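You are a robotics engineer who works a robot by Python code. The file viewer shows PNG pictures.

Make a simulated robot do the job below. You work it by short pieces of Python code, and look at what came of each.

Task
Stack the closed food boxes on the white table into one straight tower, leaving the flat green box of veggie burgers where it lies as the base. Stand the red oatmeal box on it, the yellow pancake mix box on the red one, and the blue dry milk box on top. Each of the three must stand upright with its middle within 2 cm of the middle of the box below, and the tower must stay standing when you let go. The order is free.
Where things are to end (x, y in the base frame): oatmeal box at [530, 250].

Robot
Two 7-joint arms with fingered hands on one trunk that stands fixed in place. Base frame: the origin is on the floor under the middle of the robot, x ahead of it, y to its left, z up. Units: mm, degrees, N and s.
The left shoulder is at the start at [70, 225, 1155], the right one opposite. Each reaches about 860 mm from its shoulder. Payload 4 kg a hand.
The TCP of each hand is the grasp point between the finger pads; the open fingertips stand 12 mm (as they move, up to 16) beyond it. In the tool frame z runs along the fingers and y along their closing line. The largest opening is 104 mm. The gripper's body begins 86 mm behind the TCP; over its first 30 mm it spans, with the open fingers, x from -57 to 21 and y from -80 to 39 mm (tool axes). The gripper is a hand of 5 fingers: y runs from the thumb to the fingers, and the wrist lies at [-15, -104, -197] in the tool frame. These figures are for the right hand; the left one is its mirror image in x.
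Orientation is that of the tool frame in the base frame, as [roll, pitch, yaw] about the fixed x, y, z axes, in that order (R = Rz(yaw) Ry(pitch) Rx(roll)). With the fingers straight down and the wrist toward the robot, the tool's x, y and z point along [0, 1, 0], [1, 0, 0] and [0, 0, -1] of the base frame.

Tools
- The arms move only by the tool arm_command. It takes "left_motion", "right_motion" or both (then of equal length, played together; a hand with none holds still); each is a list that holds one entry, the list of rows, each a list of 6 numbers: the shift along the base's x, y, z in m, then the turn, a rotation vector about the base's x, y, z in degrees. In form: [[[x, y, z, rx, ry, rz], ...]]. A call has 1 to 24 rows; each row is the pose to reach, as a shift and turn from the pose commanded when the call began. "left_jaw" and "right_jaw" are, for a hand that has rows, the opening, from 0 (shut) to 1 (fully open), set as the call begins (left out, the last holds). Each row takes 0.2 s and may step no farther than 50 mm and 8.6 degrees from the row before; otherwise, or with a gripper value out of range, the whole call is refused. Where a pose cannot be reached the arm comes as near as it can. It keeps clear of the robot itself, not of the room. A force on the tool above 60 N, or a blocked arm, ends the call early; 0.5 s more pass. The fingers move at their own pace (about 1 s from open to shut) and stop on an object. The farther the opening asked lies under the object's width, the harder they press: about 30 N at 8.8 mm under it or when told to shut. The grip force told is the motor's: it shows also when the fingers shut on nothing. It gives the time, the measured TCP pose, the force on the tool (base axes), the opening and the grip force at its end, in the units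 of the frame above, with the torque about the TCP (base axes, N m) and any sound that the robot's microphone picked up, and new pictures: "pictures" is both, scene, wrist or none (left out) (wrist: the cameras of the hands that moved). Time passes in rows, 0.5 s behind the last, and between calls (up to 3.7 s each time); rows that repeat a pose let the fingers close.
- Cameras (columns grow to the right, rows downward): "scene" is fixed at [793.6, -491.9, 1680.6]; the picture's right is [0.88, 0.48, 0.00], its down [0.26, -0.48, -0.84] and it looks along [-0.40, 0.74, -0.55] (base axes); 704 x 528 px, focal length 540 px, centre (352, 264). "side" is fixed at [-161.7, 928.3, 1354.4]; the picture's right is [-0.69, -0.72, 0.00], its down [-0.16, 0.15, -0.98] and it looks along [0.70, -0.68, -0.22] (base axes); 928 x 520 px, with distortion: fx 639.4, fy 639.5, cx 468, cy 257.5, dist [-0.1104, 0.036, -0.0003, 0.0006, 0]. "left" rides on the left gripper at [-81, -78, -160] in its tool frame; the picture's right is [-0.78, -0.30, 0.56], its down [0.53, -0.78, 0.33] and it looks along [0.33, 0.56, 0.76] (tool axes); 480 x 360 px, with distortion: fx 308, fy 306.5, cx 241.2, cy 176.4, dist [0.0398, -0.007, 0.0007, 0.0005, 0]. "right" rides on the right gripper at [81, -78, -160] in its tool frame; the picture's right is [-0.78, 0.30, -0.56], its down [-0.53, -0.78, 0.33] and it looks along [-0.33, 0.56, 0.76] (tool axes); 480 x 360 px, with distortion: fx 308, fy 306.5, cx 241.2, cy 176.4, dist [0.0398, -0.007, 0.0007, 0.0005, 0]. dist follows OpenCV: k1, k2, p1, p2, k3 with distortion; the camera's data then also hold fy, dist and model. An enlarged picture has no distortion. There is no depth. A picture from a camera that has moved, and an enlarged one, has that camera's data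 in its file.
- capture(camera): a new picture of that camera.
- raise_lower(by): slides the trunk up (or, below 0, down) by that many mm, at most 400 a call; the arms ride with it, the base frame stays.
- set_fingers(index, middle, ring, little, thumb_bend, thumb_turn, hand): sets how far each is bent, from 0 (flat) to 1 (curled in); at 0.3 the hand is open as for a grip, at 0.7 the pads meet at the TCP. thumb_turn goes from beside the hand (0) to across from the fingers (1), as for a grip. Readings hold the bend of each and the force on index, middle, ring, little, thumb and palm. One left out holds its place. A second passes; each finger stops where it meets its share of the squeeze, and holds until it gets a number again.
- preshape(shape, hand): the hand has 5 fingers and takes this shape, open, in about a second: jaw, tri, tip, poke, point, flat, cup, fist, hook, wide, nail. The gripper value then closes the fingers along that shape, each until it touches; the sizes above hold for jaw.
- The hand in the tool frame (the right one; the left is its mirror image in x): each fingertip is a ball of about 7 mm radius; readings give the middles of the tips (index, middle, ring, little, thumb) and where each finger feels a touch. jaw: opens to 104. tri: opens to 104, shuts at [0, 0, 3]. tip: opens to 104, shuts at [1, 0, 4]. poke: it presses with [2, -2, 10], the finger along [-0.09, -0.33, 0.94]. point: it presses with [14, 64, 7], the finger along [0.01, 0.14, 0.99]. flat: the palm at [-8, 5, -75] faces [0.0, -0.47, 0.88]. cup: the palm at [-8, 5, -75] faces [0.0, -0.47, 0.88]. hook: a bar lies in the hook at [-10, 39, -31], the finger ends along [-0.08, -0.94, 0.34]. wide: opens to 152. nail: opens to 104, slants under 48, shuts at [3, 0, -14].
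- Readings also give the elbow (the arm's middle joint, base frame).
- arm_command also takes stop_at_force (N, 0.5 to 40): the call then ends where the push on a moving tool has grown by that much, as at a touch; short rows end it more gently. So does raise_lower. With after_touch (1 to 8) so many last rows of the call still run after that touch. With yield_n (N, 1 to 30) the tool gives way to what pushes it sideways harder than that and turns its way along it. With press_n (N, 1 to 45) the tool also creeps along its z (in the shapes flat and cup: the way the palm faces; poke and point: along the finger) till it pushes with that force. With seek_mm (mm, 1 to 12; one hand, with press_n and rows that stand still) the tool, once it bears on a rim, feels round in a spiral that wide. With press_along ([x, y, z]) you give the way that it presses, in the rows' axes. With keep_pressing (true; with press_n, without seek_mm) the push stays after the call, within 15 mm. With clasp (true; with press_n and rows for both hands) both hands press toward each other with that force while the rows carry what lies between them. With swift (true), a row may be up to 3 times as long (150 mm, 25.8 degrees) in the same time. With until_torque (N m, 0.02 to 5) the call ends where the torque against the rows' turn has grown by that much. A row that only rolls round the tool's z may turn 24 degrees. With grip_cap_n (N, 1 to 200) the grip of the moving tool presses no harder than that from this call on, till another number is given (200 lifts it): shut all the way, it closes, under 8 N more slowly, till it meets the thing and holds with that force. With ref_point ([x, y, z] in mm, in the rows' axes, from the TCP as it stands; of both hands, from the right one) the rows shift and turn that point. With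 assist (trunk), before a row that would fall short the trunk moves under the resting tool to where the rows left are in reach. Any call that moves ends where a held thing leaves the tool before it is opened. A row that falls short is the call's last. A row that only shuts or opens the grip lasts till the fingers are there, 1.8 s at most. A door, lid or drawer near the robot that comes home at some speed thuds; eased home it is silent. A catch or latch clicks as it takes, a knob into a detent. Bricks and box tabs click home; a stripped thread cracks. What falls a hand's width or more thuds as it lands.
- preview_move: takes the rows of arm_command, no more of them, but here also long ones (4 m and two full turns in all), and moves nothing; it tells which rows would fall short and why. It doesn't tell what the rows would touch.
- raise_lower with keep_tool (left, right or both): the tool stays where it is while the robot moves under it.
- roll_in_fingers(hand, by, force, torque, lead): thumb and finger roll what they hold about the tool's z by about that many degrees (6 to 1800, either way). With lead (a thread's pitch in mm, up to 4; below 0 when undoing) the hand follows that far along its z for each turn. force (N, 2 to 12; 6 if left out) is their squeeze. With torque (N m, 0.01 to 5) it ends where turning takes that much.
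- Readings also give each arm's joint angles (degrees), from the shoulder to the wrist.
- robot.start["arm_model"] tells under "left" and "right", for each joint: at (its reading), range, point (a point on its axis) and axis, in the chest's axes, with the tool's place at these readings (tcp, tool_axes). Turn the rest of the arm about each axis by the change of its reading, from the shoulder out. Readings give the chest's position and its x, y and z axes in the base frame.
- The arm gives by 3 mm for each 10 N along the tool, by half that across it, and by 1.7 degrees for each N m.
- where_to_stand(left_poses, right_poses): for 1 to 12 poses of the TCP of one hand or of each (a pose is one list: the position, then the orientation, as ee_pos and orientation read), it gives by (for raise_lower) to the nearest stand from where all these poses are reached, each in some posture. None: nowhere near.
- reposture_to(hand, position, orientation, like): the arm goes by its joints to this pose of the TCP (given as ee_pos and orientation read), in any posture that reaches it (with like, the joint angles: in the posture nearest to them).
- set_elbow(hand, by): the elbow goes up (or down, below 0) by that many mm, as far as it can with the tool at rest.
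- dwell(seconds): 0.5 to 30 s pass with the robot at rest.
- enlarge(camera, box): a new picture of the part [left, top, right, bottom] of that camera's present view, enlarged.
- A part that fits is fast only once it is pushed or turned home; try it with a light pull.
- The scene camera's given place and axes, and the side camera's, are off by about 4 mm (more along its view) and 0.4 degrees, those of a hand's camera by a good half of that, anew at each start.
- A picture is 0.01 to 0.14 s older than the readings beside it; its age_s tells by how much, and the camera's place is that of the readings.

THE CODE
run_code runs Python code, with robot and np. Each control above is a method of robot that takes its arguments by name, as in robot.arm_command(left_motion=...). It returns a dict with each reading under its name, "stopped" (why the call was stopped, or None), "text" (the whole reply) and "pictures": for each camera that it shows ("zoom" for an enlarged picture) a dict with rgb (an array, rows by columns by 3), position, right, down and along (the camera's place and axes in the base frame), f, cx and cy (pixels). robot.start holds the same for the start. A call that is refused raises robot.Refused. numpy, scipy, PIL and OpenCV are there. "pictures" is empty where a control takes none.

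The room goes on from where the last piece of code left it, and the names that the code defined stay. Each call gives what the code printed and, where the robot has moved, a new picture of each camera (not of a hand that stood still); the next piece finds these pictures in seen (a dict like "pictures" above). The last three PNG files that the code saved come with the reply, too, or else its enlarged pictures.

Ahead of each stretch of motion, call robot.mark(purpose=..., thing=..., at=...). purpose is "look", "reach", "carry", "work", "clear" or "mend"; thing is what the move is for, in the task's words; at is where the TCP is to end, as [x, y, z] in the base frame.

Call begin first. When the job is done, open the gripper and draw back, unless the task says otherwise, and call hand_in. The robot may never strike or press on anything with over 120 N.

Request:
begin()

```text
The code runs in /workdir/runs/start0.
time_s: 0.0
left_ee_pos: [356.3, 387.0, 1325.7]
left_orientation: [-179.9, 0.0, 90.0]
left_force: [-0.2, -1.1, -0.1]
left_ft_torque: [-0.05, 0.0, -0.01]
left_opening: 103.4
left_grasp_force: 0.1
left_shape: jaw
left_bend: [0.3, 0.3, 0.3, 0.3, 0.3, 0.97]
left_finger forces: [0.1, 0.1, 0.0, 0.1, 0.0, 0.1]
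left_fingertips: [[-6.4, 58.3, 3.2], [11.1, 59.5, 4.4], [27.9, 59.8, 0.5], [43.4, 57.1, -18.8], [-0.2, -59.3, 1.9]]
left_joint angles: [19.8, 122.5, 26.3, 98.8, 121.4, -90.6, 21.4]
left_elbow: [23.7, 500.3, 1335.5]
right_ee_pos: [546.4, 52.3, 1236.2]
right_orientation: [-180.0, 0.0, 90.0]
right_force: [-0.1, 1.0, 0.2]
right_ft_torque: [-0.01, 0.0, -0.01]
right_opening: 103.8
right_grasp_force: 0.1
right_shape: jaw
right_bend: [0.3, 0.3, 0.3, 0.3, 0.3, 0.97]
right_finger forces: [0.0, 0.1, 0.0, 0.1, 0.0, 0.0]
right_fingertips: [[5.5, 57.7, 2.6], [-10.7, 58.3, 3.9], [-28.2, 58.8, -0.3], [-43.8, 57.6, -19.2], [-0.3, -58.8, 2.0]]
right_joint angles: [121.9, 6.3, -82.5, 74.7, -96.7, 95.3, -112.3]
right_elbow: [352.3, -243.9, 1330.0]
trunk travel left (down, up): [-650.0, 290.0]
chest position: [0.8, 1.4, 1154.9]
chest axes: [[1.0, 0.0004, -0.0002], [-0.0004, 1.0, -0.0002], [0.0002, 0.0002, 1.0]]
at 0 s; pictures: scene, right, left, side
```

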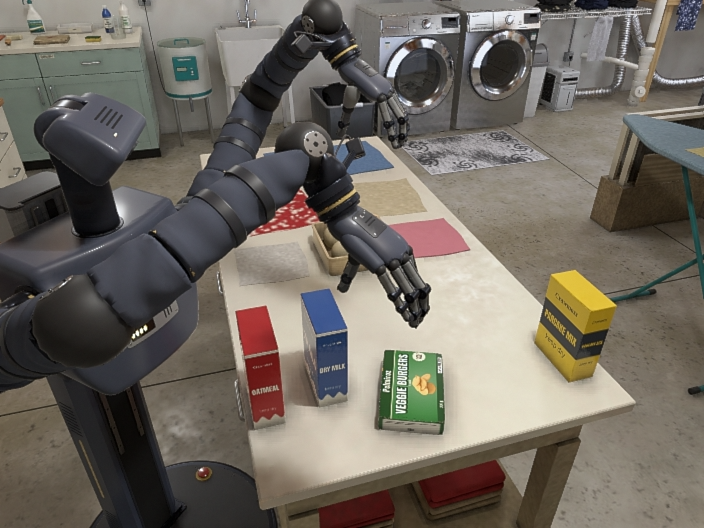

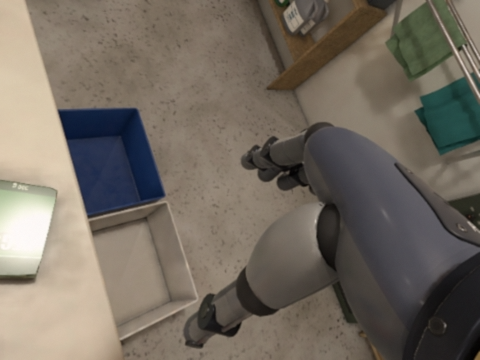

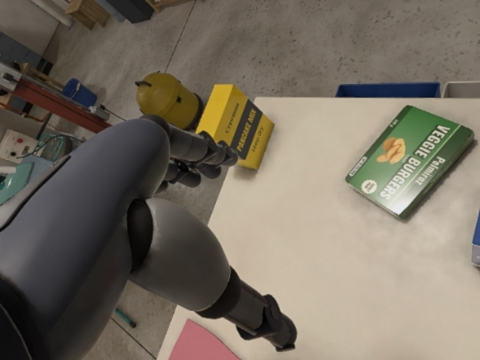

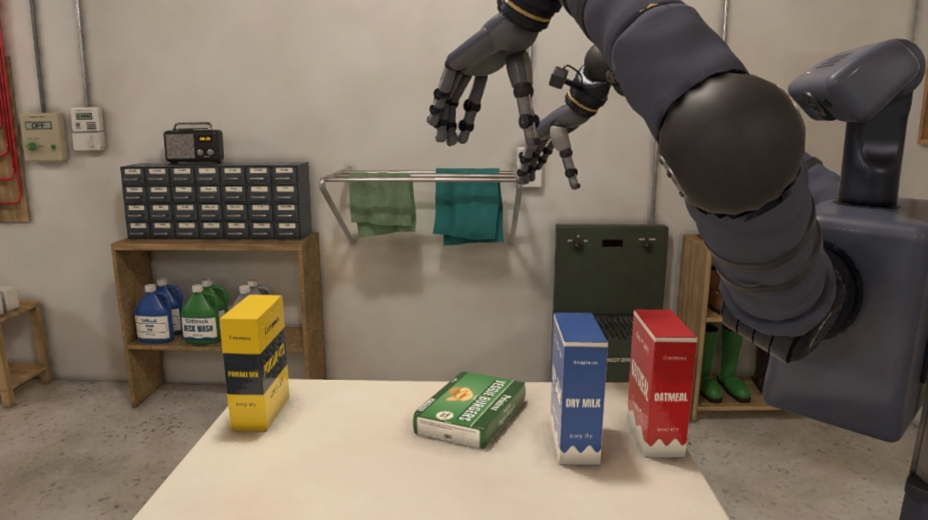

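```python
import numpy as np, cv2
from PIL import Image
print(robot.start.keys())
for k,v in robot.start['pictures'].items():
    print(k,{a:b for a,b in v.items() if a!='rgb'})
print(robot.start['arm_model'])
z1=robot.enlarge(camera='scene',box=[220,270,400,450])
z2=robot.enlarge(camera='scene',box=[350,310,490,450])
z3=robot.enlarge(camera='scene',box=[500,255,650,405])
for z in (z1,z2,z3):
    p=z['pictures']['zoom']; print(p['rgb'].shape,{a:b for a,b in p.items() if a!='rgb'})
```

```text
dict_keys(['stopped', 'text', 'time_s', 'left_ee_pos', 'left_orientation', 'left_force', 'left_ft_torque', 'left_opening', 'left_grasp_force', 'left_shape', 'left_bend', 'left_finger forces', 'left_fingertips', 'left_joint angles', 'left_elbow', 'right_ee_pos', 'right_orientation', 'right_force', 'right_ft_torque', 'right_opening', 'right_grasp_force', 'right_shape', 'right_bend', 'right_finger forces', 'right_fingertips', 'right_joint angles', 'right_elbow', 'trunk travel left (down, up)', 'chest position', 'chest axes', 'pictures', 'arm_model'])
scene {'position': array([ 793.6, -491.9, 1680.6]), 'right': array([0.879 , 0.4768, 0.    ]), 'down': array([ 0.2607, -0.4808, -0.8372]), 'along': array([-0.3991,  0.7359, -0.5469]), 'f': 539.9, 'cx': 352.0, 'cy': 264.0, 'age_s': 0.112}
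right {'position': array([ 466.7,  132.2, 1395.8]), 'right': array([ 0.2977, -0.7756,  0.5565]), 'down': array([-0.7766, -0.5358, -0.3313]), 'along': array([ 0.5552, -0.3336, -0.7619]), 'f': 308.0, 'cx': 241.2, 'cy': 176.4, 'fy': 306.5, 'dist': array([ 0.0398, -0.007 ,  0.0007,  0.0005,  0.    ]), 'model': 'radial', 'age_s': 0.028}
left {'position': array([ 278.4,  306.5, 1486.6]), 'right': array([-0.2953, -0.7763, -0.5568]), 'down': array([-0.7783,  0.5336, -0.3311]), 'along': array([ 0.5541,  0.3355, -0.7618]), 'f': 308.0, 'cx': 241.2, 'cy': 176.4, 'fy': 306.5, 'dist': array([ 0.0398, -0.007 ,  0.0007,  0.0005,  0.    ]), 'model': 'radial', 'age_s': 0.025}
side {'position': array([-161.7,  928.3, 1354.4]), 'right': array([-0.693 , -0.7209,  0.    ]), 'down': array([-0.1596,  0.1534, -0.9752]), 'along': array([ 0.7031, -0.6758, -0.2213]), 'f': 639.4, 'cx': 468.0, 'cy': 257.5, 'fy': 639.5, 'dist': array([-0.1104,  0.036 , -0.0003,  0.0006,  0.    ]), 'model': 'radial', 'age_s': 0.073}
{'left': {'at': [19.76, 122.52, 26.29, 98.82, 121.4, -90.64, 21.4], 'range': [[-66.0, 170.0], [-23.0, 147.0], [-147.0, 147.0], [2.0, 144.0], [-164.0, 164.0], [-115.0, 115.0], [-172.0, 172.0]], 'point': [[69.8, 154.8, 0.1], [69.8, 224.8, 0.1], [51.8, 308.3, 50.2], [24.2, 498.3, 180.2], [95.9, 478.0, 248.7], [251.2, 401.1, 368.7], [284.3, 401.2, 324.8]], 'axis': [[0.0, -1.0, -0.0002], [0.9411, -0.0001, 0.3382], [0.1818, -0.8431, -0.506], [0.6725, 0.4821, -0.5616], [-0.7368, 0.3647, -0.5693], [-0.291, -0.9311, -0.2198], [-0.602, -0.0004, 0.7985]], 'slides': [False, False, False, False, False, False, False], 'tcp': [355.7, 386.2, 171.5], 'tool_axes': [[-0.0004, 1.0, 0.0002], [1.0, 0.0004, 0.0002], [0.0002, 0.0002, -1.0]]}, 'right': {'at': [121.88, 6.27, -82.46, 74.69, -96.75, 95.32, -112.26], 'range':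 [[-66.0, 170.0], [-23.0, 147.0], [-147.0, 147.0], [2.0, 144.0], [-164.0, 164.0], [-115.0, 115.0], [-172.0, 172.0]], 'point': [[69.8, -155.2, 0.0], [69.8, -225.2, 0.0], [153.4, -236.0, 52.0], [348.8, -241.6, 176.7], [389.2, -157.4, 215.8], [440.8, 36.8, 279.4], [473.9, 36.9, 235.4]], 'axis': [[0.0, -1.0, -0.0002], [0.5283, 0.0002, -0.849], [0.844, -0.1092, 0.5251], [-0.5359, -0.1306, 0.8341], [0.2445, 0.9216, 0.3014], [-0.7395, 0.3783, -0.5568], [0.6018, 0.001, -0.7987]], 'slides': [False, False, False, False, False, False, False], 'tcp': [545.2, 52.0, 82.1], 'tool_axes': [[-0.001, 1.0, 0.0004], [1.0, 0.001, -0.0001], [-0.0001, 0.0004, -1.0]]}}
(528, 704, 3) {'position': array([ 793.6, -491.9, 1680.6]), 'right': array([0.879 , 0.4768, 0.    ]), 'down': array([ 0.2607, -0.4808, -0.8372]), 'along': array([-0.3991,  0.7359, -0.5469]), 'f': 1583.7, 'cx': 475.2, 'cy': -17.6, 'age_s': 0.112}
(528, 704, 3) {'position': array([ 793.6, -491.9, 1680.6]), 'right': array([0.879 , 0.4768, 0.    ]), 'down': array([ 0.2607, -0.4808, -0.8372]), 'along': array([-0.3991,  0.7359, -0.5469]), 'f': 2036.2, 'cx': 95.5, 'cy': -173.5, 'age_s': 0.112}
(528, 704, 3) {'position': array([ 793.6, -491.9, 1680.6]), 'right': array([0.879 , 0.4768, 0.    ]), 'down': array([ 0.2607, -0.4808, -0.8372]), 'along': array([-0.3991,  0.7359, -0.5469]), 'f': 1900.4, 'cx': -433.0, 'cy': 31.7, 'age_s': 0.112}
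at 0 s; pictures: 002_zoom.png, 003_zoom.png, 004_zoom.png
```

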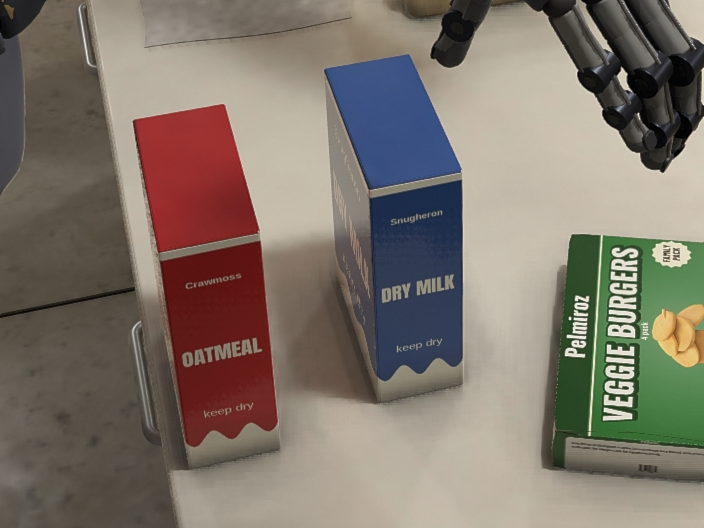

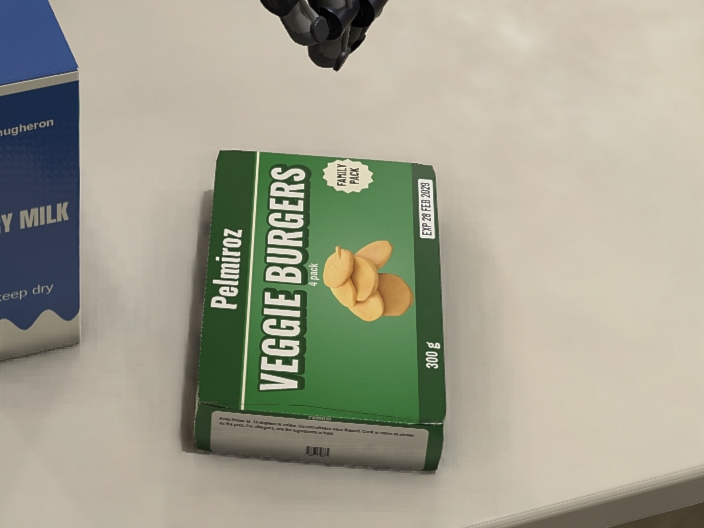

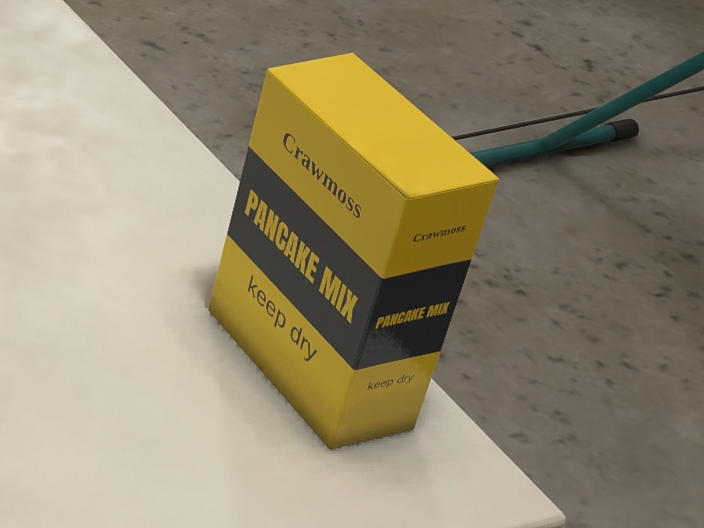

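```python
s1=robot.enlarge(camera='side',box=[520,295,720,475])
s2=robot.enlarge(camera='side',box=[390,350,550,460])
s3=robot.enlarge(camera='side',box=[180,285,340,445])
for z in (s1,s2,s3):
    p=z['pictures']['zoom']; print(p['rgb'].shape,{a:b for a,b in p.items() if a!='rgb'})
```

```text
(518, 928, 3) {'position': array([-161.7,  928.3, 1354.4]), 'right': array([-0.693 , -0.7209,  0.    ]), 'down': array([-0.1596,  0.1534, -0.9752]), 'along': array([ 0.7031, -0.6758, -0.2213]), 'f': 1778.3, 'cx': 30.9, 'cy': -104.4, 'age_s': 0.073}
(518, 928, 3) {'position': array([-161.7,  928.3, 1354.4]), 'right': array([-0.693 , -0.7209,  0.    ]), 'down': array([-0.1596,  0.1534, -0.9752]), 'along': array([ 0.7031, -0.6758, -0.2213]), 'f': 2948.2, 'cx': 454.8, 'cy': -427.6, 'age_s': 0.073}
(518, 928, 3) {'position': array([-161.7,  928.3, 1354.4]), 'right': array([-0.693 , -0.7209,  0.    ]), 'down': array([-0.1596,  0.1534, -0.9752]), 'along': array([ 0.7031, -0.6758, -0.2213]), 'f': 1997.1, 'cx': 1129.3, 'cy': -86.3, 'age_s': 0.073}
at 0 s; pictures: 005_zoom.png, 006_zoom.png, 007_zoom.png
```

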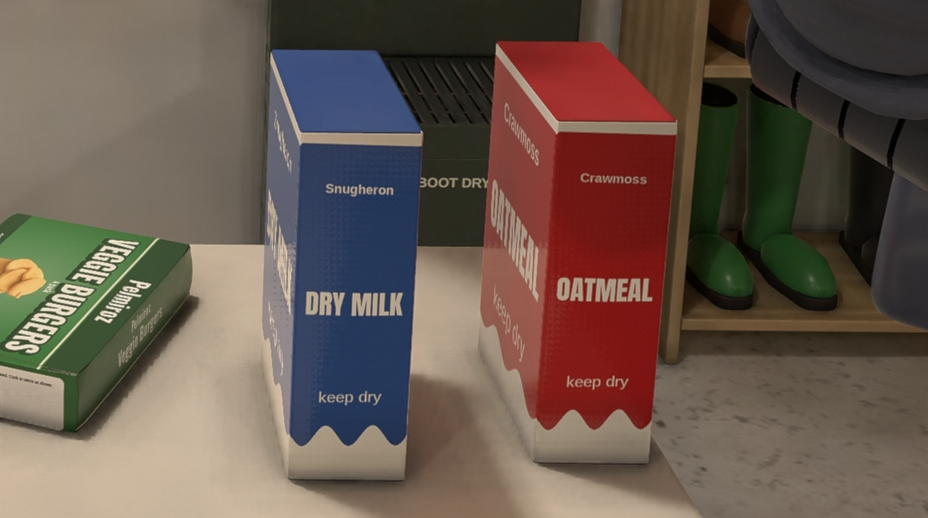

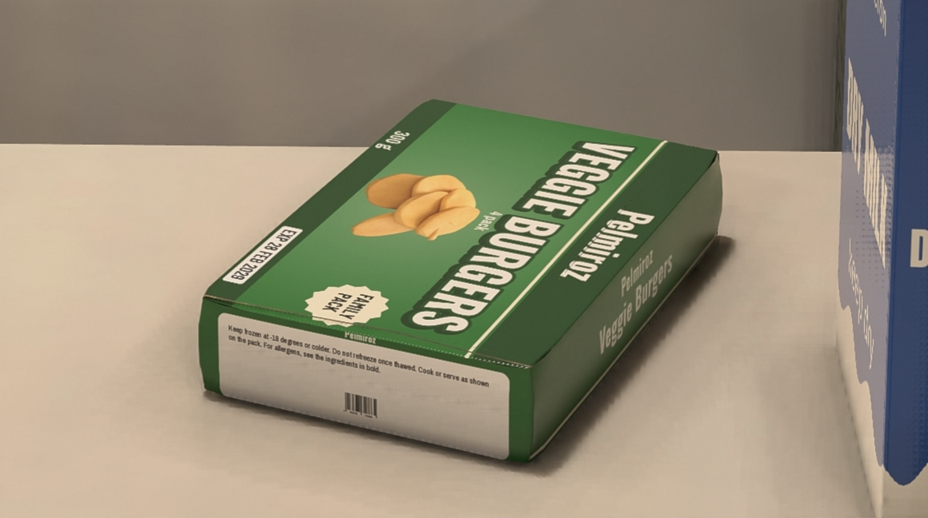

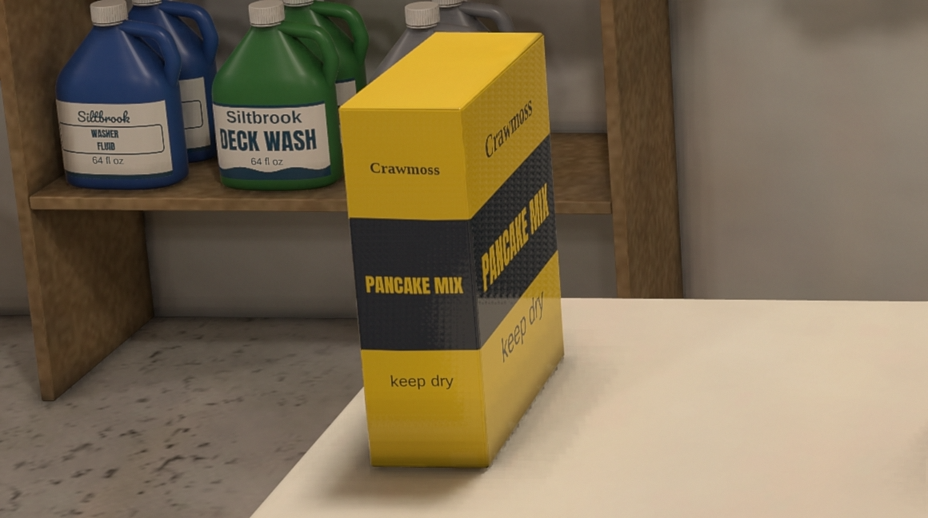

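```python
from scipy.optimize import least_squares
from scipy.spatial.transform import Rotation as Rot
def cam(z): return z['pictures']['zoom']
def proj(c,P):
    P=np.atleast_2d(P)-c['position']
    x=P@c['right'];y=P@c['down'];z=P@c['along']
    x=x/z;y=y/z
    if 'dist' in c:
        k1,k2,p1,p2,k3=c['dist']; r2=x*x+y*y
        f=1+k1*r2+k2*r2**2+k3*r2**3
        x,y=x*f+2*p1*x*y+p2*(r2+2*x*x), y*f+p1*(r2+2*y*y)+2*p2*x*y
    return np.c_[c['f']*x+c['cx'],c.get('fy',c['f'])*y+c['cy']]
def ray(c,uv):
    K=np.array([[c['f'],0,c['cx']],[0,c.get('fy',c['f']),c['cy']],[0,0,1.]])
    n=cv2.undistortPoints(np.array([[uv]],float),K,np.array(c.get('dist',np.zeros(5)),float))[0,0]
    d=n[0]*c['right']+n[1]*c['down']+c['along']; return c['position'],d/np.linalg.norm(d)
def tri(*obs):
    A=np.zeros((3,3));b=np.zeros(3);R=[]
    for c,uv in obs:
        o,d=ray(c,uv);M=np.eye(3)-np.outer(d,d);A+=M;b+=M@o;R.append((o,M))
    P=np.linalg.solve(A,b);return P,[round(float(np.linalg.norm(M@(P-o))),1) for o,M in R]
def onz(c,uv,z):
    o,d=ray(c,uv);return o+d*(z-o[2])/d[2]
np.set_printoptions(precision=1,suppress=True,linewidth=160)
T={'red':(z1,s1,[(134,120),(224,104),(259,233),(160,253)],[(677,121),(560,121),(497,42),(601,43)]),
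'blue':(z1,s1,[(325,69),(409,55),(461,171),(370,190)],[(422,132),(303,132),(271,51),(376,51)]),
'yellow':(z3,s3,[(267,69),(353,53),(498,179),(407,198)],[(462,108),(339,108),(436,32),(542,33)]),
'green':(z2,s2,[(218,150),(435,165),(446,423),(198,403)],[(533,366),(203,296),(432,99),(718,151)])}
for k,(a,b,ua,ub) in T.items():
    print(k)
    Ps=[]
    for p,q in zip(ua,ub):
        P,e=tri((cam(a),p),(cam(b),q));Ps.append(P);print(P,e)
    Ps=np.array(Ps);print('c',Ps.mean(0),[np.linalg.norm(Ps[i]-Ps[i-1]).round(1) for i in range(4)])
```

```text
red
[ 219.2  111.7 1048.8] [2.4, 2.4]
[ 259.7  153.6 1048.5] [2.4, 2.4]
[ 351.7   62.4 1048.8] [2.7, 2.7]
[ 310.7   20.7 1048.6] [2.1, 2.1]
c [ 285.3   87.1 1048.7] [np.float64(129.0), np.float64(58.3), np.float64(129.6), np.float64(58.5)]
blue
[ 297.   217.8 1048.9] [2.9, 2.9]
[ 337.8  259.6 1048.4] [2.8, 2.8]
[ 428.7  169.7 1048.7] [3.5, 3.5]
[ 388.7  126.8 1048.8] [3.0, 3.0]
c [ 363.1  193.5 1048.7] [np.float64(129.2), np.float64(58.4), np.float64(127.9), np.float64(58.6)]
yellow
[ 716.2  524.7 1049.3] [3.4, 3.4]
[ 757.9  567.1 1049.1] [3.3, 3.3]
[ 848.7  475.5 1049.4] [3.5, 3.5]
[ 807.8  434.5 1049.3] [3.6, 3.6]
c [ 782.7  500.4 1049.3] [np.float64(128.5), np.float64(59.4), np.float64(129.0), np.float64(57.9)]
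green
[443.8 306.5 894.8] [3.7, 3.7]
[555.7 353.1 895. ] [2.8, 2.8]
[625.1 181.6 895. ] [2.3, 2.3]
[514.3 136.1 894.5] [3.5, 3.5]
c [534.7 244.3 894.8] [np.float64(184.4), np.float64(121.2), np.float64(185.0), np.float64(119.8)]
at 0 s; pictures: none, as the robot has not moved
```

```python
def zvert(c,uv,xy):
    r=least_squares(lambda z:proj(c,[xy[0],xy[1],z[0]])[0]-uv,[860.]);return r.x[0].round(1),r.fun
print('red',zvert(cam(z1),(189,468),(310.7,20.7)),zvert(cam(z1),(280,449),(351.7,62.4)),zvert(cam(s1),(533,461),(259.7,153.6)),zvert(cam(s1),(648,463),(219.2,111.7)))
print('blue',zvert(cam(z1),(379,402),(388.7,126.8)),zvert(cam(z1),(463,384),(428.7,169.7)),zvert(cam(s1),(288,478),(337.8,259.6)),zvert(cam(s1),(405,480),(297,217.8)))
print('yel',zvert(cam(z3),(333,449),(807.8,434.5)),zvert(cam(z3),(414,430),(848.7,475.5)),zvert(cam(z3),(208,308),(716.2,524.7)),zvert(cam(s3),(371,465),(757.9,567.1)),zvert(cam(s3),(489,466),(716.2,524.7)))
print('green',zvert(cam(z2),(195,450),(514.3,136.1)),zvert(cam(z2),(437,471),(625.1,181.6)),zvert(cam(s2),(530,461),(443.8,306.5)),zvert(cam(s2),(205,390),(555.7,353.1)))
l1=robot.enlarge(camera='left',box=[330,90,480,240])
l2=robot.enlarge(camera='left',box=[170,70,300,190])
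r1=robot.enlarge(camera='right',box=[0,160,130,300])
for z in (l1,l2,r1):
    p=z['pictures']['zoom']; print(p['rgb'].shape,{a:b for a,b in p.items() if a!='rgb'})
```

```text
red (np.float64(864.2), array([ 5.6, -0.8])) (np.float64(861.8), array([ 4.7, -0.5])) (np.float64(860.3), array([7.9, 0.6])) (np.float64(859.4), array([4.3, 0.4]))
blue (np.float64(862.6), array([ 5.6, -0.3])) (np.float64(859.4), array([ 4.4, -0. ])) (np.float64(860.9), array([7.8, 0.3])) (np.float64(860.1), array([4.8, 0.2]))
yel (np.float64(857.5), array([0.4, 0.1])) (np.float64(856.1), array([2. , 0.7])) (np.float64(858.6), array([3.6, 0.9])) (np.float64(864.5), array([ 4.9, -0.4])) (np.float64(864.3), array([ 5.4, -0.4]))
green (np.float64(858.5), array([7.8, 0.3])) (np.float64(857.9), array([6.3, 0.9])) (np.float64(862.4), array([13.2,  0.1])) (np.float64(861.6), array([ 7.1, -0.1]))
(358, 480, 3) {'position': array([ 278.4,  306.5, 1486.6]), 'right': array([-0.3, -0.8, -0.6]), 'down': array([-0.8,  0.5, -0.3]), 'along': array([ 0.6,  0.3, -0.8]), 'f': 736.6, 'cx': -106.7, 'cy': 206.4, 'age_s': 0.025}
(358, 480, 3) {'position': array([ 278.4,  306.5, 1486.6]), 'right': array([-0.3, -0.8, -0.6]), 'down': array([-0.8,  0.5, -0.3]), 'along': array([ 0.6,  0.3, -0.8]), 'f': 918.6, 'cx': 258.3, 'cy': 317.6, 'age_s': 0.025}
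(358, 480, 3) {'position': array([ 466.7,  132.2, 1395.8]), 'right': array([ 0.3, -0.8,  0.6]), 'down': array([-0.8, -0.5, -0.3]), 'along': array([ 0.6, -0.3, -0.8]), 'f': 792.9, 'cx': 631.3, 'cy': 42.2, 'age_s': 0.028}
at 0 s; pictures: 008_zoom.png, 009_zoom.png, 010_zoom.png
```

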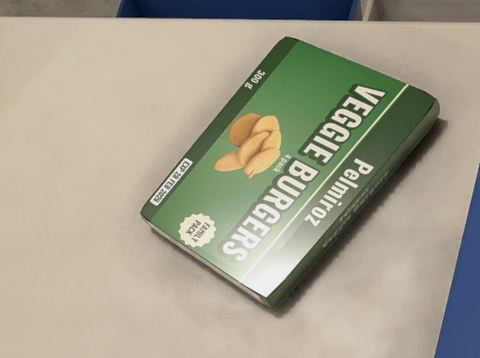

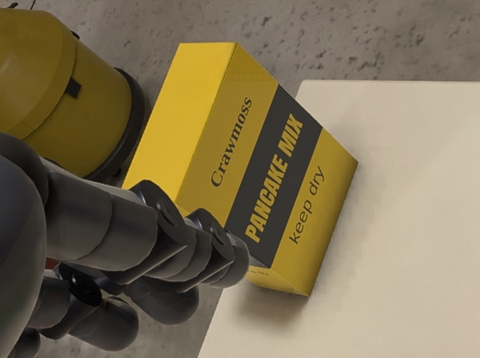

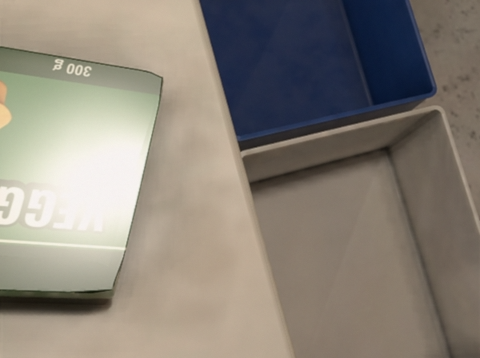

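```python
def corner(b,sx,sy,top,zt):
    x,y,yaw,L,W,H=b
    u=np.array([np.cos(np.radians(yaw)),np.sin(np.radians(yaw))]);v=np.array([-u[1],u[0]])
    p=np.array([x,y])+sx*L/2*u+sy*W/2*v
    return np.array([p[0],p[1],zt+(H if top else 0)])
def adj(c,d):
    c=dict(c);R=Rot.from_rotvec(np.radians(d[3:])).as_matrix()
    A=np.c_[c['right'],c['down'],c['along']]
    c['position']=c['position']+A@d[:3]
    A=A@R
    c['right'],c['down'],c['along']=A.T
    return c
# u = long axis toward (+x,-y); v = (+x,+y)
order=[(-1,-1),(-1,1),(1,1),(1,-1)]
obs=[]
for k,(a,b,ua,ub) in T.items():
    for s,p,q in zip(order,ua,ub):
        obs.append(('scene',cam(a),k,s,1,p,1.5 if k!='green' else 4));obs.append(('side',cam(b),k,s,1,q,1.5 if k!='green' else 5))
for cn,z,k,s,uv in [('scene',z1,'red',(1,-1),(189,468)),('scene',z1,'red',(1,1),(280,449)),('side',s1,'red',(-1,1),(533,461)),('side',s1,'red',(-1,-1),(648,463)),
 ('scene',z1,'blue',(1,-1),(379,402)),('scene',z1,'blue',(1,1),(463,384)),('side',s1,'blue',(-1,1),(288,478)),('side',s1,'blue',(-1,-1),(405,480)),
 ('scene',z3,'yellow',(1,-1),(333,449)),('scene',z3,'yellow',(1,1),(414,430)),('scene',z3,'yellow',(-1,-1),(208,308)),('side',s3,'yellow',(-1,1),(371,465)),('side',s3,'yellow',(-1,-1),(489,466)),
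 ('left',l2,'yellow',(1,-1),(359,163)),('left',l2,'yellow',(-1,-1),(309,296))]:
    obs.append((cn,cam(z),k,s,0,uv,2))
for cn,z,k,s,uv,w in [('left',l2,'yellow',(1,1),(179,43),1.5),('left',l2,'yellow',(1,-1),(236,42),1.5),
  ('left',l1,'green',(1,1),(286,36),2.5),('left',l1,'green',(1,-1),(437,99),2.5),('left',l1,'green',(-1,-1),(268,298),2.5),('left',l1,'green',(-1,1),(139,213),2.5),
  ('right',r1,'green',(1,1),(162,77),2.5),('right',r1,'green',(1,-1),(113,291),2.5)]:
    obs.append((cn,cam(z),k,s,1,uv,w))
names=['red','blue','yellow','green'];cn_=['scene','side','left','right']
x0=np.r_[[285,87,-45,129,58,188],[363,193,-45,129,58,188],[783,500,-45,129,58,188],[534,244,-68,185,120,35],860,np.zeros(24)]
def res(x):
    r=[]
    for cn,c,k,s,top,uv,w in obs:
        i=names.index(k);j=cn_.index(cn)
        r+=list((proj(adj(c,x[25+6*j:31+6*j]),corner(x[6*i:6*i+6],*s,top,x[24]))[0]-uv)/w)
    for j in range(4):
        sc=1 if j<2 else .55
        r+=list(x[25+6*j:31+6*j]/(sc*np.array([3,3,5,.3,.3,.3])))
    return np.array(r)
f=least_squares(res,x0)
X=f.x;sd=np.sqrt(np.diag(np.linalg.inv(f.jac.T@f.jac)))
for i,k in enumerate(names):print(k,X[6*i:6*i+6],sd[6*i:6*i+6])
print('table',X[24],sd[24]);print(np.round(X[25:].reshape(4,6),2).tolist());print(f.cost*2,len(f.fun));print(f.fun)
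CAMD={n:X[25+6*j:31+6*j] for j,n in enumerate(cn_)}
```

```text
red [283.3  90.1 -45.  129.9  58.5 187.4] [1.9 2.  0.3 1.2 0.6 1.1]
blue [361.7 195.8 -44.9 129.4  58.5 187.6] [1.9 1.9 0.3 1.3 0.6 1.1]
yellow [784.5 499.8 -44.9 129.2  58.7 188.2] [2.6 2.1 0.3 0.8 0.6 1. ]
green [534.4 244.9 -67.9 184.6 119.7  33.5] [1.9 1.6 0.3 1.5 1.1 0.9]
table 861.7780647157417 3.3961103138615045
[[0.8, -1.03, -1.95, 0.08, 0.13, 0.04], [0.55, 0.33, -1.19, -0.01, 0.1, -0.09], [1.5, -0.21, 0.11, 0.03, 0.2, -0.02], [-0.56, -0.99, -1.71, 0.07, -0.07, 0.06]]
21.403538904065922 134
[-0.1 -0.1  0.1  0.5  0.   0.1 -0.7 -0.2 -0.   0.   0.2  0.  -0.6 -0.3 -0.2 -0.1 -0.1  0.1  0.3  0.4 -0.2 -0.3 -0.4 -0.2  0.7  0.3  0.4 -0.2 -0.  -0.5  0.3
  0.2  0.1 -0.2 -0.7  0.2 -0.5 -0.   0.4 -0.4  0.6 -0.  -0.5  0.2  0.2  0.   0.5 -0.   0.5  0.2 -0.3  0.1 -0.7  0.4  0.2  0.  -0.7  0.2 -0.4 -0.   0.1  0.
  0.2 -0.2  0.7  0.5  0.1 -0.3  0.8  0.1 -0.2 -0.3  0.4  0.2  0.  -0.3  0.6 -0.  -0.6 -0.4 -1.3  0.2  0.3 -0.6  0.2  0.8  0.4  0.1 -0.4  0.2 -0.5 -0.8  0.4
  0.2  0.3  0.3  0.3  0.2 -0.2 -0.2  0.3 -0.4 -0.4  0.2  0.5  0.1  0.  -1.1 -0.3  0.5  0.3 -0.3 -0.4  0.3  0.4  0.1  0.2  0.1 -0.2 -0.   0.3 -0.3  0.9 -0.1
  0.   0.2  1.2 -0.1 -0.3 -0.6 -0.6  0.4 -0.4  0.4]
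at 0 s; pictures: none, as the robot has not moved
```

```python
BOX={k:X[6*i:6*i+6].copy() for i,k in enumerate(names)};ZT=X[24]
def Rgrasp(hand,yaw,tilt):
    u=np.array([np.cos(np.radians(yaw)),np.sin(np.radians(yaw)),0]);v=np.array([-u[1],u[0],0])
    t=np.radians(tilt);s=1 if hand=='left' else -1
    z=s*u*np.sin(t)+np.array([0,0,-np.cos(t)])
    return np.c_[np.cross(v,z),v,z]
def rpy(R): return Rot.from_matrix(R).as_euler('xyz',degrees=True)
def Rof(o): return Rot.from_euler('xyz',o,degrees=True).as_matrix()
def pose(p,R): return [float(a) for a in list(p)+list(rpy(R))]
for th in (0,15,25):
    print('R',th,robot.where_to_stand(right_poses=[pose([283,90,1022],Rgrasp('right',-45,th)),pose([283,90,1240],Rgrasp('right',-45,th)),pose([532,247,1056],Rgrasp('right',-68,th)),pose([362,196,1022],Rgrasp('right',-45,th))])['text'])
    print('Rtop',th,robot.where_to_stand(right_poses=[pose([532,247,1500],Rgrasp('right',-68,th)),pose([362,196,1500],Rgrasp('right',-45,th))])['text'])
for th in (20,30,35,45):
    print('L',th,robot.where_to_stand(left_poses=[pose([784,500,1026],Rgrasp('left',-45,th)),pose([770,510,1090],Rgrasp('left',-45,th)),pose([532,247,1250],Rgrasp('left',-68,th)),pose([532,247,1320],Rgrasp('left',-68,th))])['text'])
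h1=robot.enlarge(camera='side',box=[410,0,630,200])
h2=robot.enlarge(camera='scene',box=[300,170,460,340])
```

```text
R 0 by: 0.0
Rtop 0 by: None
R 15 by: 0.0
Rtop 15 by: None
R 25 by: 0.0
Rtop 25 by: None
L 20 by: None
L 30 by: None
L 35 by: None
L 45 by: None
at 0 s; pictures: scene, side, 021_zoom.png, 022_zoom.png
```

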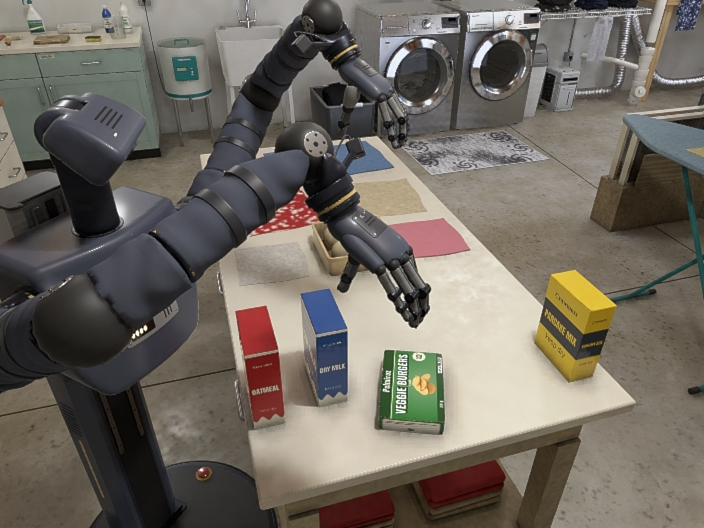

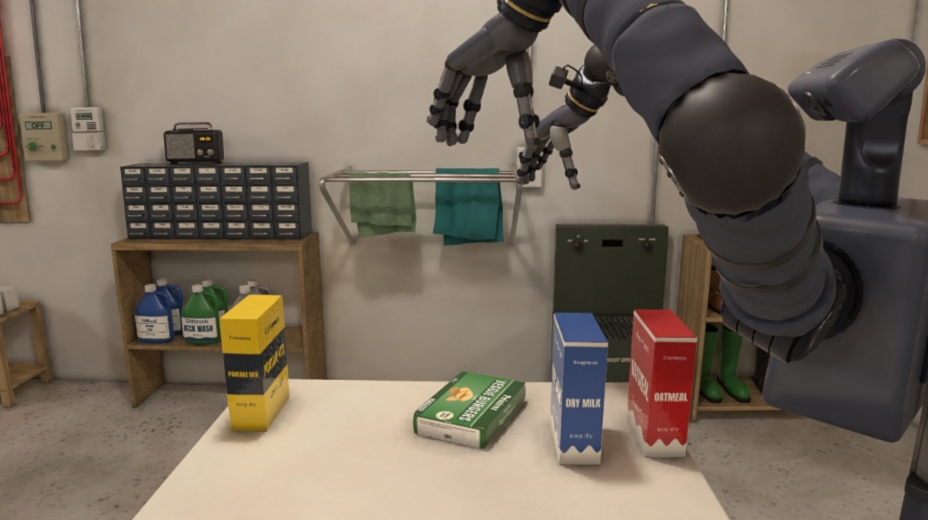

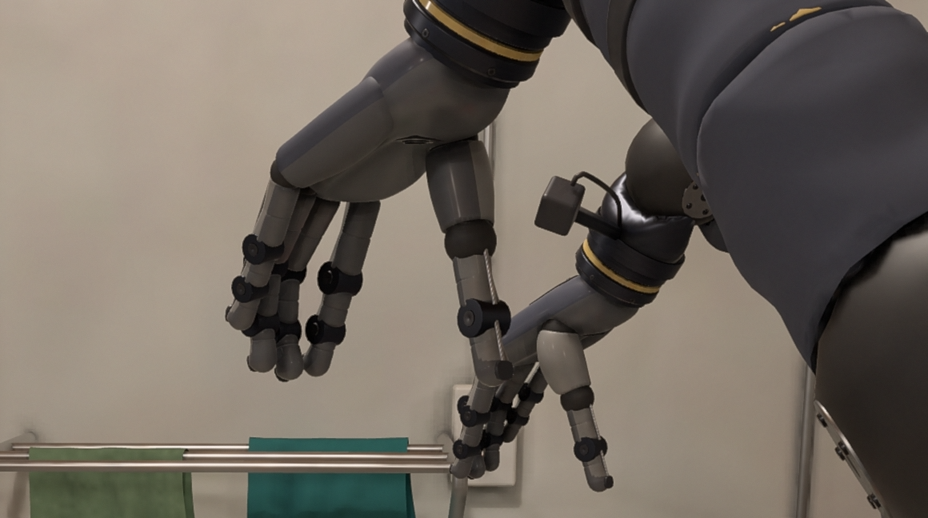

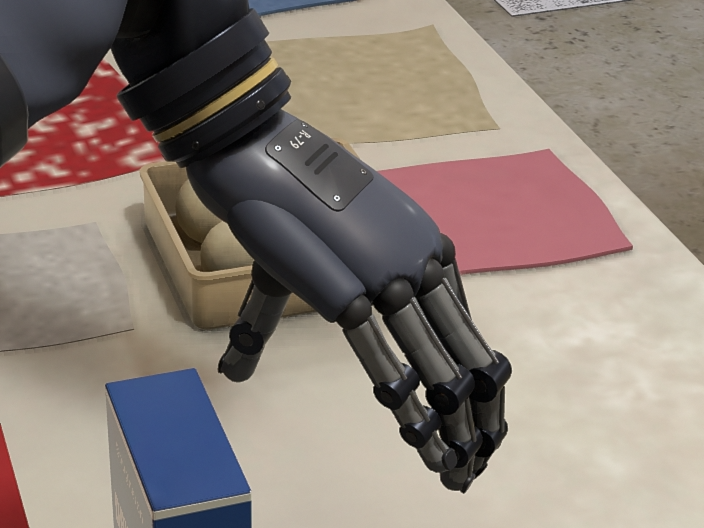

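```python
AM=robot.start['arm_model']
def fk(hand,q,chest=(0.8,1.4,1154.9)):
    m=AM[hand];R=np.eye(3);t=np.zeros(3);pts=[]
    for i in range(7):
        a=np.array(m['axis'][i]);p=np.array(m['point'][i]);a=a/np.linalg.norm(a)
        pts.append(R@p+t+chest)
        Ri=Rot.from_rotvec(a*np.radians(q[i]-m['at'][i])).as_matrix()
        t=t+R@(p-Ri@p);R=R@Ri
    return R@np.array(m['tcp'])+t+chest,R@np.array(m['tool_axes']).T,np.array(pts)
def ik(hand,p,R,q0,chest=(0.8,1.4,1154.9),w=0.01):
    lo,hi=np.array(AM[hand]['range']).T
    def r(q):
        P,Q,_=fk(hand,q,chest);return np.r_[P-p,3*np.degrees(Rot.from_matrix(Q@R.T).as_rotvec()),w*(q-q0)]
    s=least_squares(r,np.clip(q0,lo+1,hi-1),bounds=(lo,hi));return s.x,np.linalg.norm(s.fun[:6])
def ws(hand,p,yaw,th): return robot.where_to_stand(**{hand+'_poses':[pose(p,Rgrasp(hand,yaw,th))]})['text']
for th in (20,35,45,60,75,90):
    q,e=ik('left',np.array([784,500,1026]),Rgrasp('left',-45,th),np.array(AM['left']['at']))
    print('L',th,ws('left',[784,500,1026],-45,th),ws('left',[760,524,1026],-45,th),ws('left',[532,247,1250],-68,th),ws('left',[532,247,1320],-68,th),q,round(e,1))
for th in (0,15,25,45,70):
    print('R',th,ws('right',[532,247,1460],-68,th),ws('right',[532,247,1500],-68,th),ws('right',[532,247,1460],-45,th),ws('right',[362,196,1460],-45,th))
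```

```text
L 20 by: None by: None by: 0.0 by: 0.0 [-66.  147.   22.8  39.7 134.7 -33.2  46.1] 15.8
L 35 by: None by: None by: 0.0 by: 0.0 [ 75.8  37.3 -29.9  35.1  47.2 -57.8  39.7] 0.0
L 45 by: None by: 0.0 by: 0.0 by: 0.0 [ 69.5  39.7 -24.2  40.1  53.9 -53.1  40.3] 0.0
L 60 by: None by: 0.0 by: 0.0 by: 0.0 [ 61.3  41.1 -17.1  43.3  67.1 -44.4  37.1] 0.0
L 75 by: -100.0 by: -100.0 by: 0.0 by: 0.0 [ 55.4  39.9 -10.9  42.   85.7 -36.7  26. ] 0.0
code7:16: UserWarning: Gimbal lock detected. Setting third angle to zero since it is not possible to uniquely determine all angles.
  def ws(hand,p,yaw,th): return robot.where_to_stand(**{hand+'_poses':[pose(p,Rgrasp(hand,yaw,th))]})['text']
L 90 by: -100.0 by: -100.0 by: 0.0 by: 0.0 [ 53.   34.9   0.   35.9 104.7 -35.9   6.7] 0.0
R 0 by: None by: None by: None by: 200.0
R 15 by: None by: None by: None by: 200.0
R 25 by: 200.0 by: None by: None by: 200.0
R 45 by: 200.0 by: 200.0 by: None by: 200.0
R 70 by: 200.0 by: 200.0 by: 200.0 by: 100.0
at 0 s; pictures: scene, side
```

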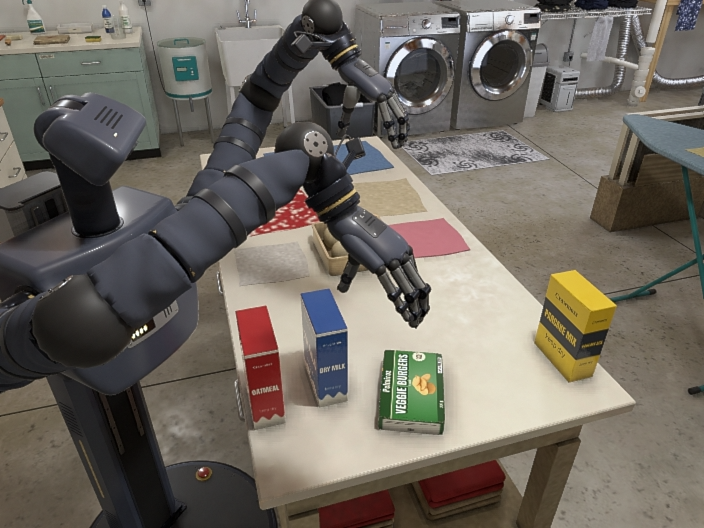

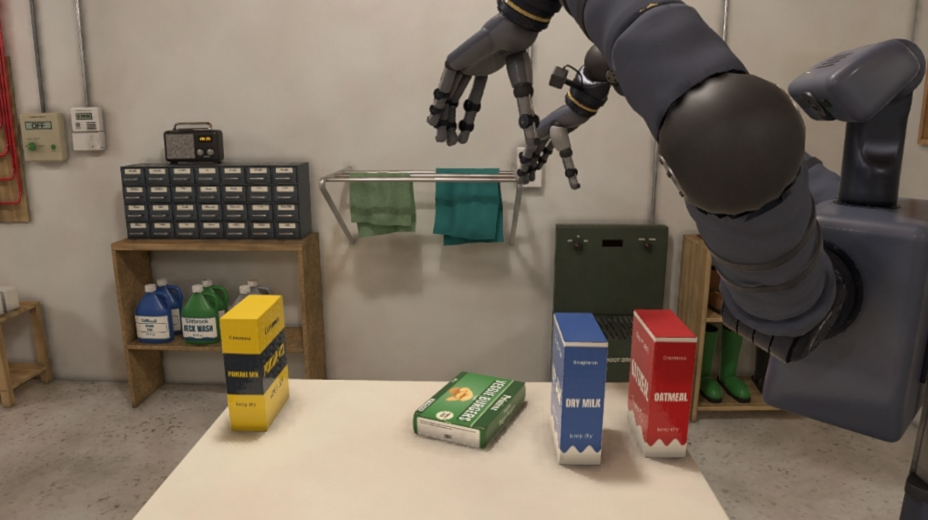

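```python
from scipy.interpolate import CubicSpline, PchipInterpolator
CMD={h:(np.array(robot.start[h+'_ee_pos'],float),Rof(robot.start[h+'_orientation'])) for h in ('left','right')}
def rows_of(hand,poses):
    p0,R0=CMD[hand]
    return [[float(a) for a in np.r_[(np.array(p)-p0)/1000,np.degrees(Rot.from_matrix(R@R0.T).as_rotvec())]] for p,R in poses]
def prev(hand,poses):
    r=robot.preview_move(**{hand+'_motion':[rows_of(hand,poses)]});return r['text']
for th in (30,35,45,55):
    R=Rgrasp('left',-45,th)
    for d in (0,15):
        p=np.array([784.5-.707*d,500+.707*d,1028])
        print(th,d,prev('left',[(p+[-40,40,70],R),(p,R),(p+[0,0,40],R)]))
for th in (0,15,25,30):
    R=Rgrasp('right',-45,th);p=np.array([283,90,1024.])
    print(th,prev('right',[(p+[0,0,80],R),(p,R),(p+[0,0,220],R),(np.array([532,247,1240]),Rgrasp('right',-68,th)),(np.array([532,247,1057]),Rgrasp('right',-68,th))]))
```

```text
30 0 left hand would fall short: row 2, 3 (row 2: joint 1, 2, 5 at its end (1 is at the shoulder); short by 19.0 mm and 0.0 degrees; another posture of the arm reaches the last pose; with assist the robot looks for a place from which the rows are in reach)
left fingertips at the last pose, as now bent (base frame): [[830.0, 536.0, 1069.0], [820.0, 547.0, 1060.0], [809.0, 559.0, 1055.0], [791.0, 573.0, 1064.0], [743.0, 457.0, 1067.0]]
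30 15 left hand would fall short: row 2 (row 2: joint 1, 2, 5 at its end (1 is at the shoulder); short by 5.0 mm and 0.0 degrees; another posture of the arm reaches the last pose; with assist the robot looks for a place from which the rows are in reach)
left fingertips at the last pose, as now bent (base frame): [[819.0, 546.0, 1069.0], [810.0, 557.0, 1060.0], [799.0, 570.0, 1055.0], [781.0, 583.0, 1064.0], [733.0, 468.0, 1067.0]]
35 0 left hand would fall short: row 2 (row 2: joint 1, 5 at its end (1 is at the shoulder); short by 12.0 mm and 0.0 degrees; another posture of the arm reaches the last pose; with assist the robot looks for a place from which the rows are in reach)
left fingertips at the last pose, as now bent (base frame): [[830.0, 536.0, 1070.0], [821.0, 546.0, 1059.0], [810.0, 558.0, 1053.0], [792.0, 572.0, 1060.0], [743.0, 457.0, 1067.0]]
35 15 every row is in reach
left fingertips at the last pose, as now bent (base frame): [[819.0, 546.0, 1070.0], [810.0, 557.0, 1059.0], [800.0, 569.0, 1053.0], [781.0, 583.0, 1060.0], [733.0, 468.0, 1067.0]]
45 0 left hand would fall short: row 2 (row 2: joint 1, 5 at its end (1 is at the shoulder); short by 23.0 mm and 0.0 degrees; another posture of the arm reaches the last pose; with assist the robot looks for a place from which the rows are in reach)
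left fingertips at the last pose, as now bent (base frame): [[830.0, 536.0, 1071.0], [822.0, 545.0, 1058.0], [812.0, 556.0, 1049.0], [793.0, 571.0, 1052.0], [743.0, 457.0, 1067.0]]
45 15 left hand would fall short: row 2 (row 2: joint 1, 5 at its end (1 is at the shoulder); short by 12.0 mm and 0.0 degrees; another posture of the arm reaches the last pose; with assist the robot looks for a place from which the rows are in reach)
left fingertips at the last pose, as now bent (base frame): [[819.0, 547.0, 1071.0], [812.0, 555.0, 1058.0], [802.0, 567.0, 1049.0], [783.0, 581.0, 1052.0], [733.0, 467.0, 1067.0]]
55 0 left hand would fall short: row 2, 3 (row 2: joint 1, 5 at its end (1 is at the shoulder); short by 57.0 mm and 0.0 degrees; another posture of the arm reaches the last pose; with assist the robot looks for a place from which the rows are in reach)
left fingertips at the last pose, as now bent (base frame): [[829.0, 536.0, 1072.0], [824.0, 543.0, 1057.0], [815.0, 553.0, 1046.0], [796.0, 568.0, 1044.0], [744.0, 457.0, 1067.0]]
55 15 left hand would fall short: row 2, 3 (row 2: joint 1, 5 at its end (1 is at the shoulder); short by 46.0 mm and 0.0 degrees; another posture of the arm reaches the last pose; with assist the robot looks for a place from which the rows are in reach)
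left fingertips at the last pose, as now bent (base frame): [[819.0, 547.0, 1072.0], [813.0, 554.0, 1057.0], [804.0, 564.0, 1046.0], [785.0, 579.0, 1044.0], [733.0, 467.0, 1067.0]]
0 right hand would fall short: row 4, 5 (row 4: the arm would meet the robot's body; short by 43.0 mm and 3.0 degrees; another posture of the arm reaches the last pose; with assist the robot looks for a place from which the rows are in reach)
right fingertips at the last pose, as now bent (base frame): [[582.0, 274.0, 1055.0], [590.0, 259.0, 1054.0], [596.0, 243.0, 1058.0], [600.0, 229.0, 1077.0], [476.0, 225.0, 1056.0]]
15 every row is in reach
right fingertips at the last pose, as now bent (base frame): [[582.0, 275.0, 1056.0], [589.0, 260.0, 1051.0], [596.0, 244.0, 1051.0], [601.0, 225.0, 1065.0], [476.0, 225.0, 1056.0]]
25 every row is in reach
right fingertips at the last pose, as now bent (base frame): [[582.0, 275.0, 1058.0], [589.0, 261.0, 1050.0], [595.0, 246.0, 1046.0], [601.0, 225.0, 1057.0], [476.0, 226.0, 1056.0]]
30 every row is in reach
right fingertips at the last pose, as now bent (base frame): [[582.0, 275.0, 1058.0], [588.0, 262.0, 1049.0], [595.0, 247.0, 1044.0], [601.0, 225.0, 1053.0], [476.0, 226.0, 1056.0]]
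at 0 s; pictures: scene, side
```

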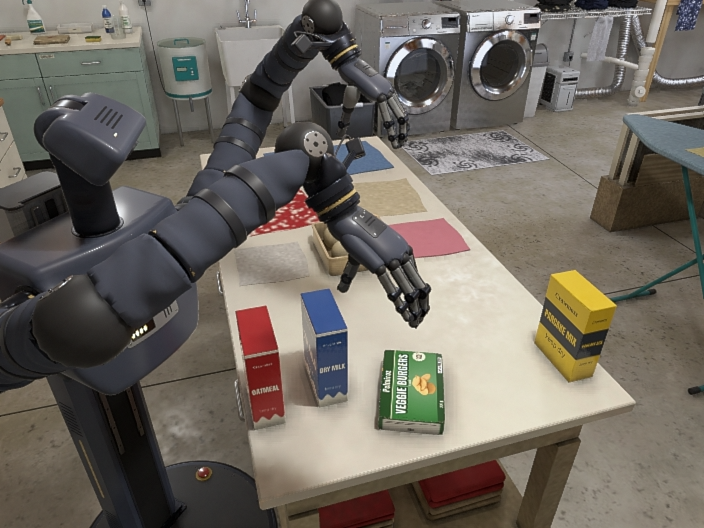

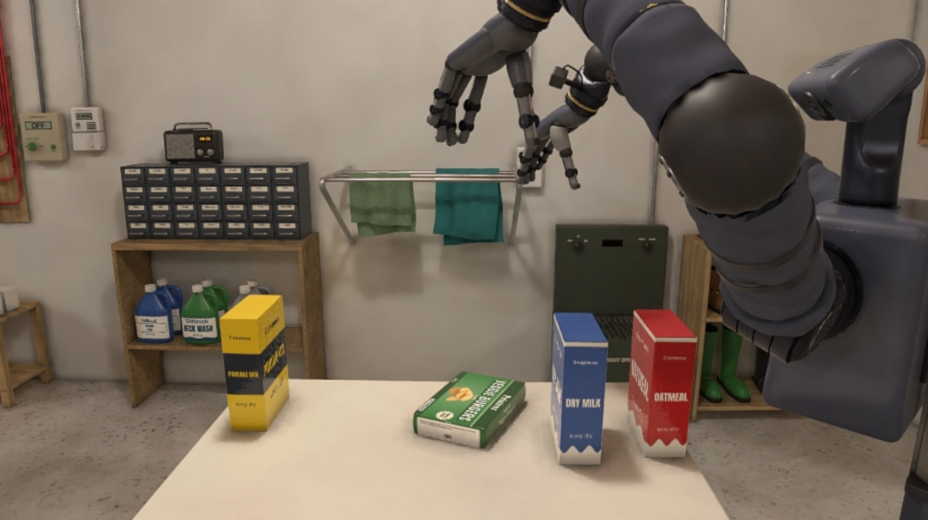

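```python
from scipy.spatial.transform import Slerp
def dense(wps,rad=60):
    P=[np.array(w[0],float) for w in wps];n=len(P)
    L=np.r_[0,np.cumsum([max(np.linalg.norm(P[i+1]-P[i]),1e-3) for i in range(n-1)])]
    s=np.linspace(0,L[-1],1500)
    pos=np.array([np.interp(s,L,[p[k] for p in P]) for k in range(3)]).T
    R0=wps[0][1]
    rv=np.array([Rot.from_matrix(w[1]@R0.T).as_rotvec() for w in wps])
    rot=np.array([np.interp(s,L,rv[:,k]) for k in range(3)]).T
    for i in range(1,n-1):
        r=wps[i][2] if len(wps[i])>2 else rad
        r=min(r,(L[i]-L[i-1])*(1 if i==1 else .5),(L[i+1]-L[i])*(1 if i==n-2 else .5))
        if r<=0: continue
        m=(s>L[i]-r)&(s<L[i]+r);t=((s[m]-(L[i]-r))/(2*r))[:,None]
        for arr,V in ((pos,np.array(P)),(rot,rv)):
            a=V[i]+(V[i-1]-V[i])*r/(L[i]-L[i-1]);b=V[i]+(V[i+1]-V[i])*r/(L[i+1]-L[i])
            arr[m]=(1-t)**2*a+2*t*(1-t)*V[i]+t**2*b
    return pos,rot,R0
def path(hand,wps,v=40,w=7,up=2.5,down=3.5,start=None):
    pos,rot,R0=dense([start or CMD[hand]]+list(wps))
    c=np.r_[0,np.cumsum(np.maximum(np.linalg.norm(np.diff(pos,axis=0),axis=1)/v,np.degrees(np.linalg.norm(np.diff(rot,axis=0),axis=1))/w))]
    N=max(int(np.ceil(c[-1]+up/2+down/2)),2)
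    t=np.linspace(0,N,2001);sp=np.minimum(np.minimum(t/up,(N-t)/down),1)
    S=np.r_[0,np.cumsum((sp[1:]+sp[:-1])/2)];S*=c[-1]/S[-1]
    out=[]
    for k in range(1,N+1):
        ck=np.interp(k,t,S)
        out.append((np.array([np.interp(ck,c,pos[:,j]) for j in range(3)]),Rot.from_rotvec([np.interp(ck,c,rot[:,j]) for j in range(3)]).as_matrix()@R0))
    return out
LAST={}
def show(r,hand):
    print('stopped:',r['stopped'],'t',r.get('time_s'))
    for k in ('ee_pos','orientation','force','ft_torque','opening','grasp_force','finger forces','fingertips','joint angles','elbow'):
        print(' ',hand,k,r.get(hand+'_'+k))
    print('  chest',r.get('chest position'),[ (k,r[k]) for k in r if 'sound' in k or 'touch' in k])
def go(hand,poses,jaw=None,quiet=False,**kw):
    a={hand+'_motion':[rows_of(hand,poses)]}
    if jaw is not None:a[hand+'_jaw']=jaw
    r=robot.arm_command(**a,**kw);LAST['r']=r
    if r['stopped']: CMD[hand]=(np.array(r[hand+'_ee_pos'],float),Rof(r[hand+'_orientation']))
    else: CMD[hand]=(np.array(poses[-1][0],float),poses[-1][1])
    if not quiet: show(r,hand)
    return r
Rr=Rgrasp('right',-45,20);pr=np.array([283.3,90.1,1022.])
P1=path('right',[(pr+[8,-8,125],Rr,70),(pr,Rr)])
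for p,R in P1:print(p,rpy(R))
print(prev('right',P1))
```

```text
[ 539.3   53.1 1233.7] [-179.8   -0.5   91.2]
[ 518.1   55.6 1226.3] [-179.2   -2.1   94.9]
[ 484.5   59.5 1214.6] [-178.5   -4.8  100.8]
[ 449.1   63.7 1202.2] [-178.1   -7.6  106.9]
[ 413.7   67.8 1189.8] [-178.   -10.4  113. ]
[ 378.4   71.9 1177.4] [-178.2  -13.2  119.3]
[ 343.    76.1 1164.2] [-178.7  -16.   125.5]
[ 311.9   80.4 1141.7] [-179.4  -18.4  131. ]
[ 292.6   84.2 1108.5] [-179.9  -19.7  134.3]
[ 286.5   86.9 1071.8] [180. -20. 135.]
[ 284.7   88.7 1044.1] [180. -20. 135.]
[ 283.7   89.7 1027.5] [180. -20. 135.]
[ 283.3   90.1 1022. ] [180. -20. 135.]
every row is in reach
right fingertips at the last pose, as now bent (base frame): [[319.0, 136.0, 1022.0], [330.0, 125.0, 1015.0], [343.0, 113.0, 1013.0], [356.0, 97.0, 1026.0], [240.0, 49.0, 1021.0]]
at 0 s; pictures: scene, side
```

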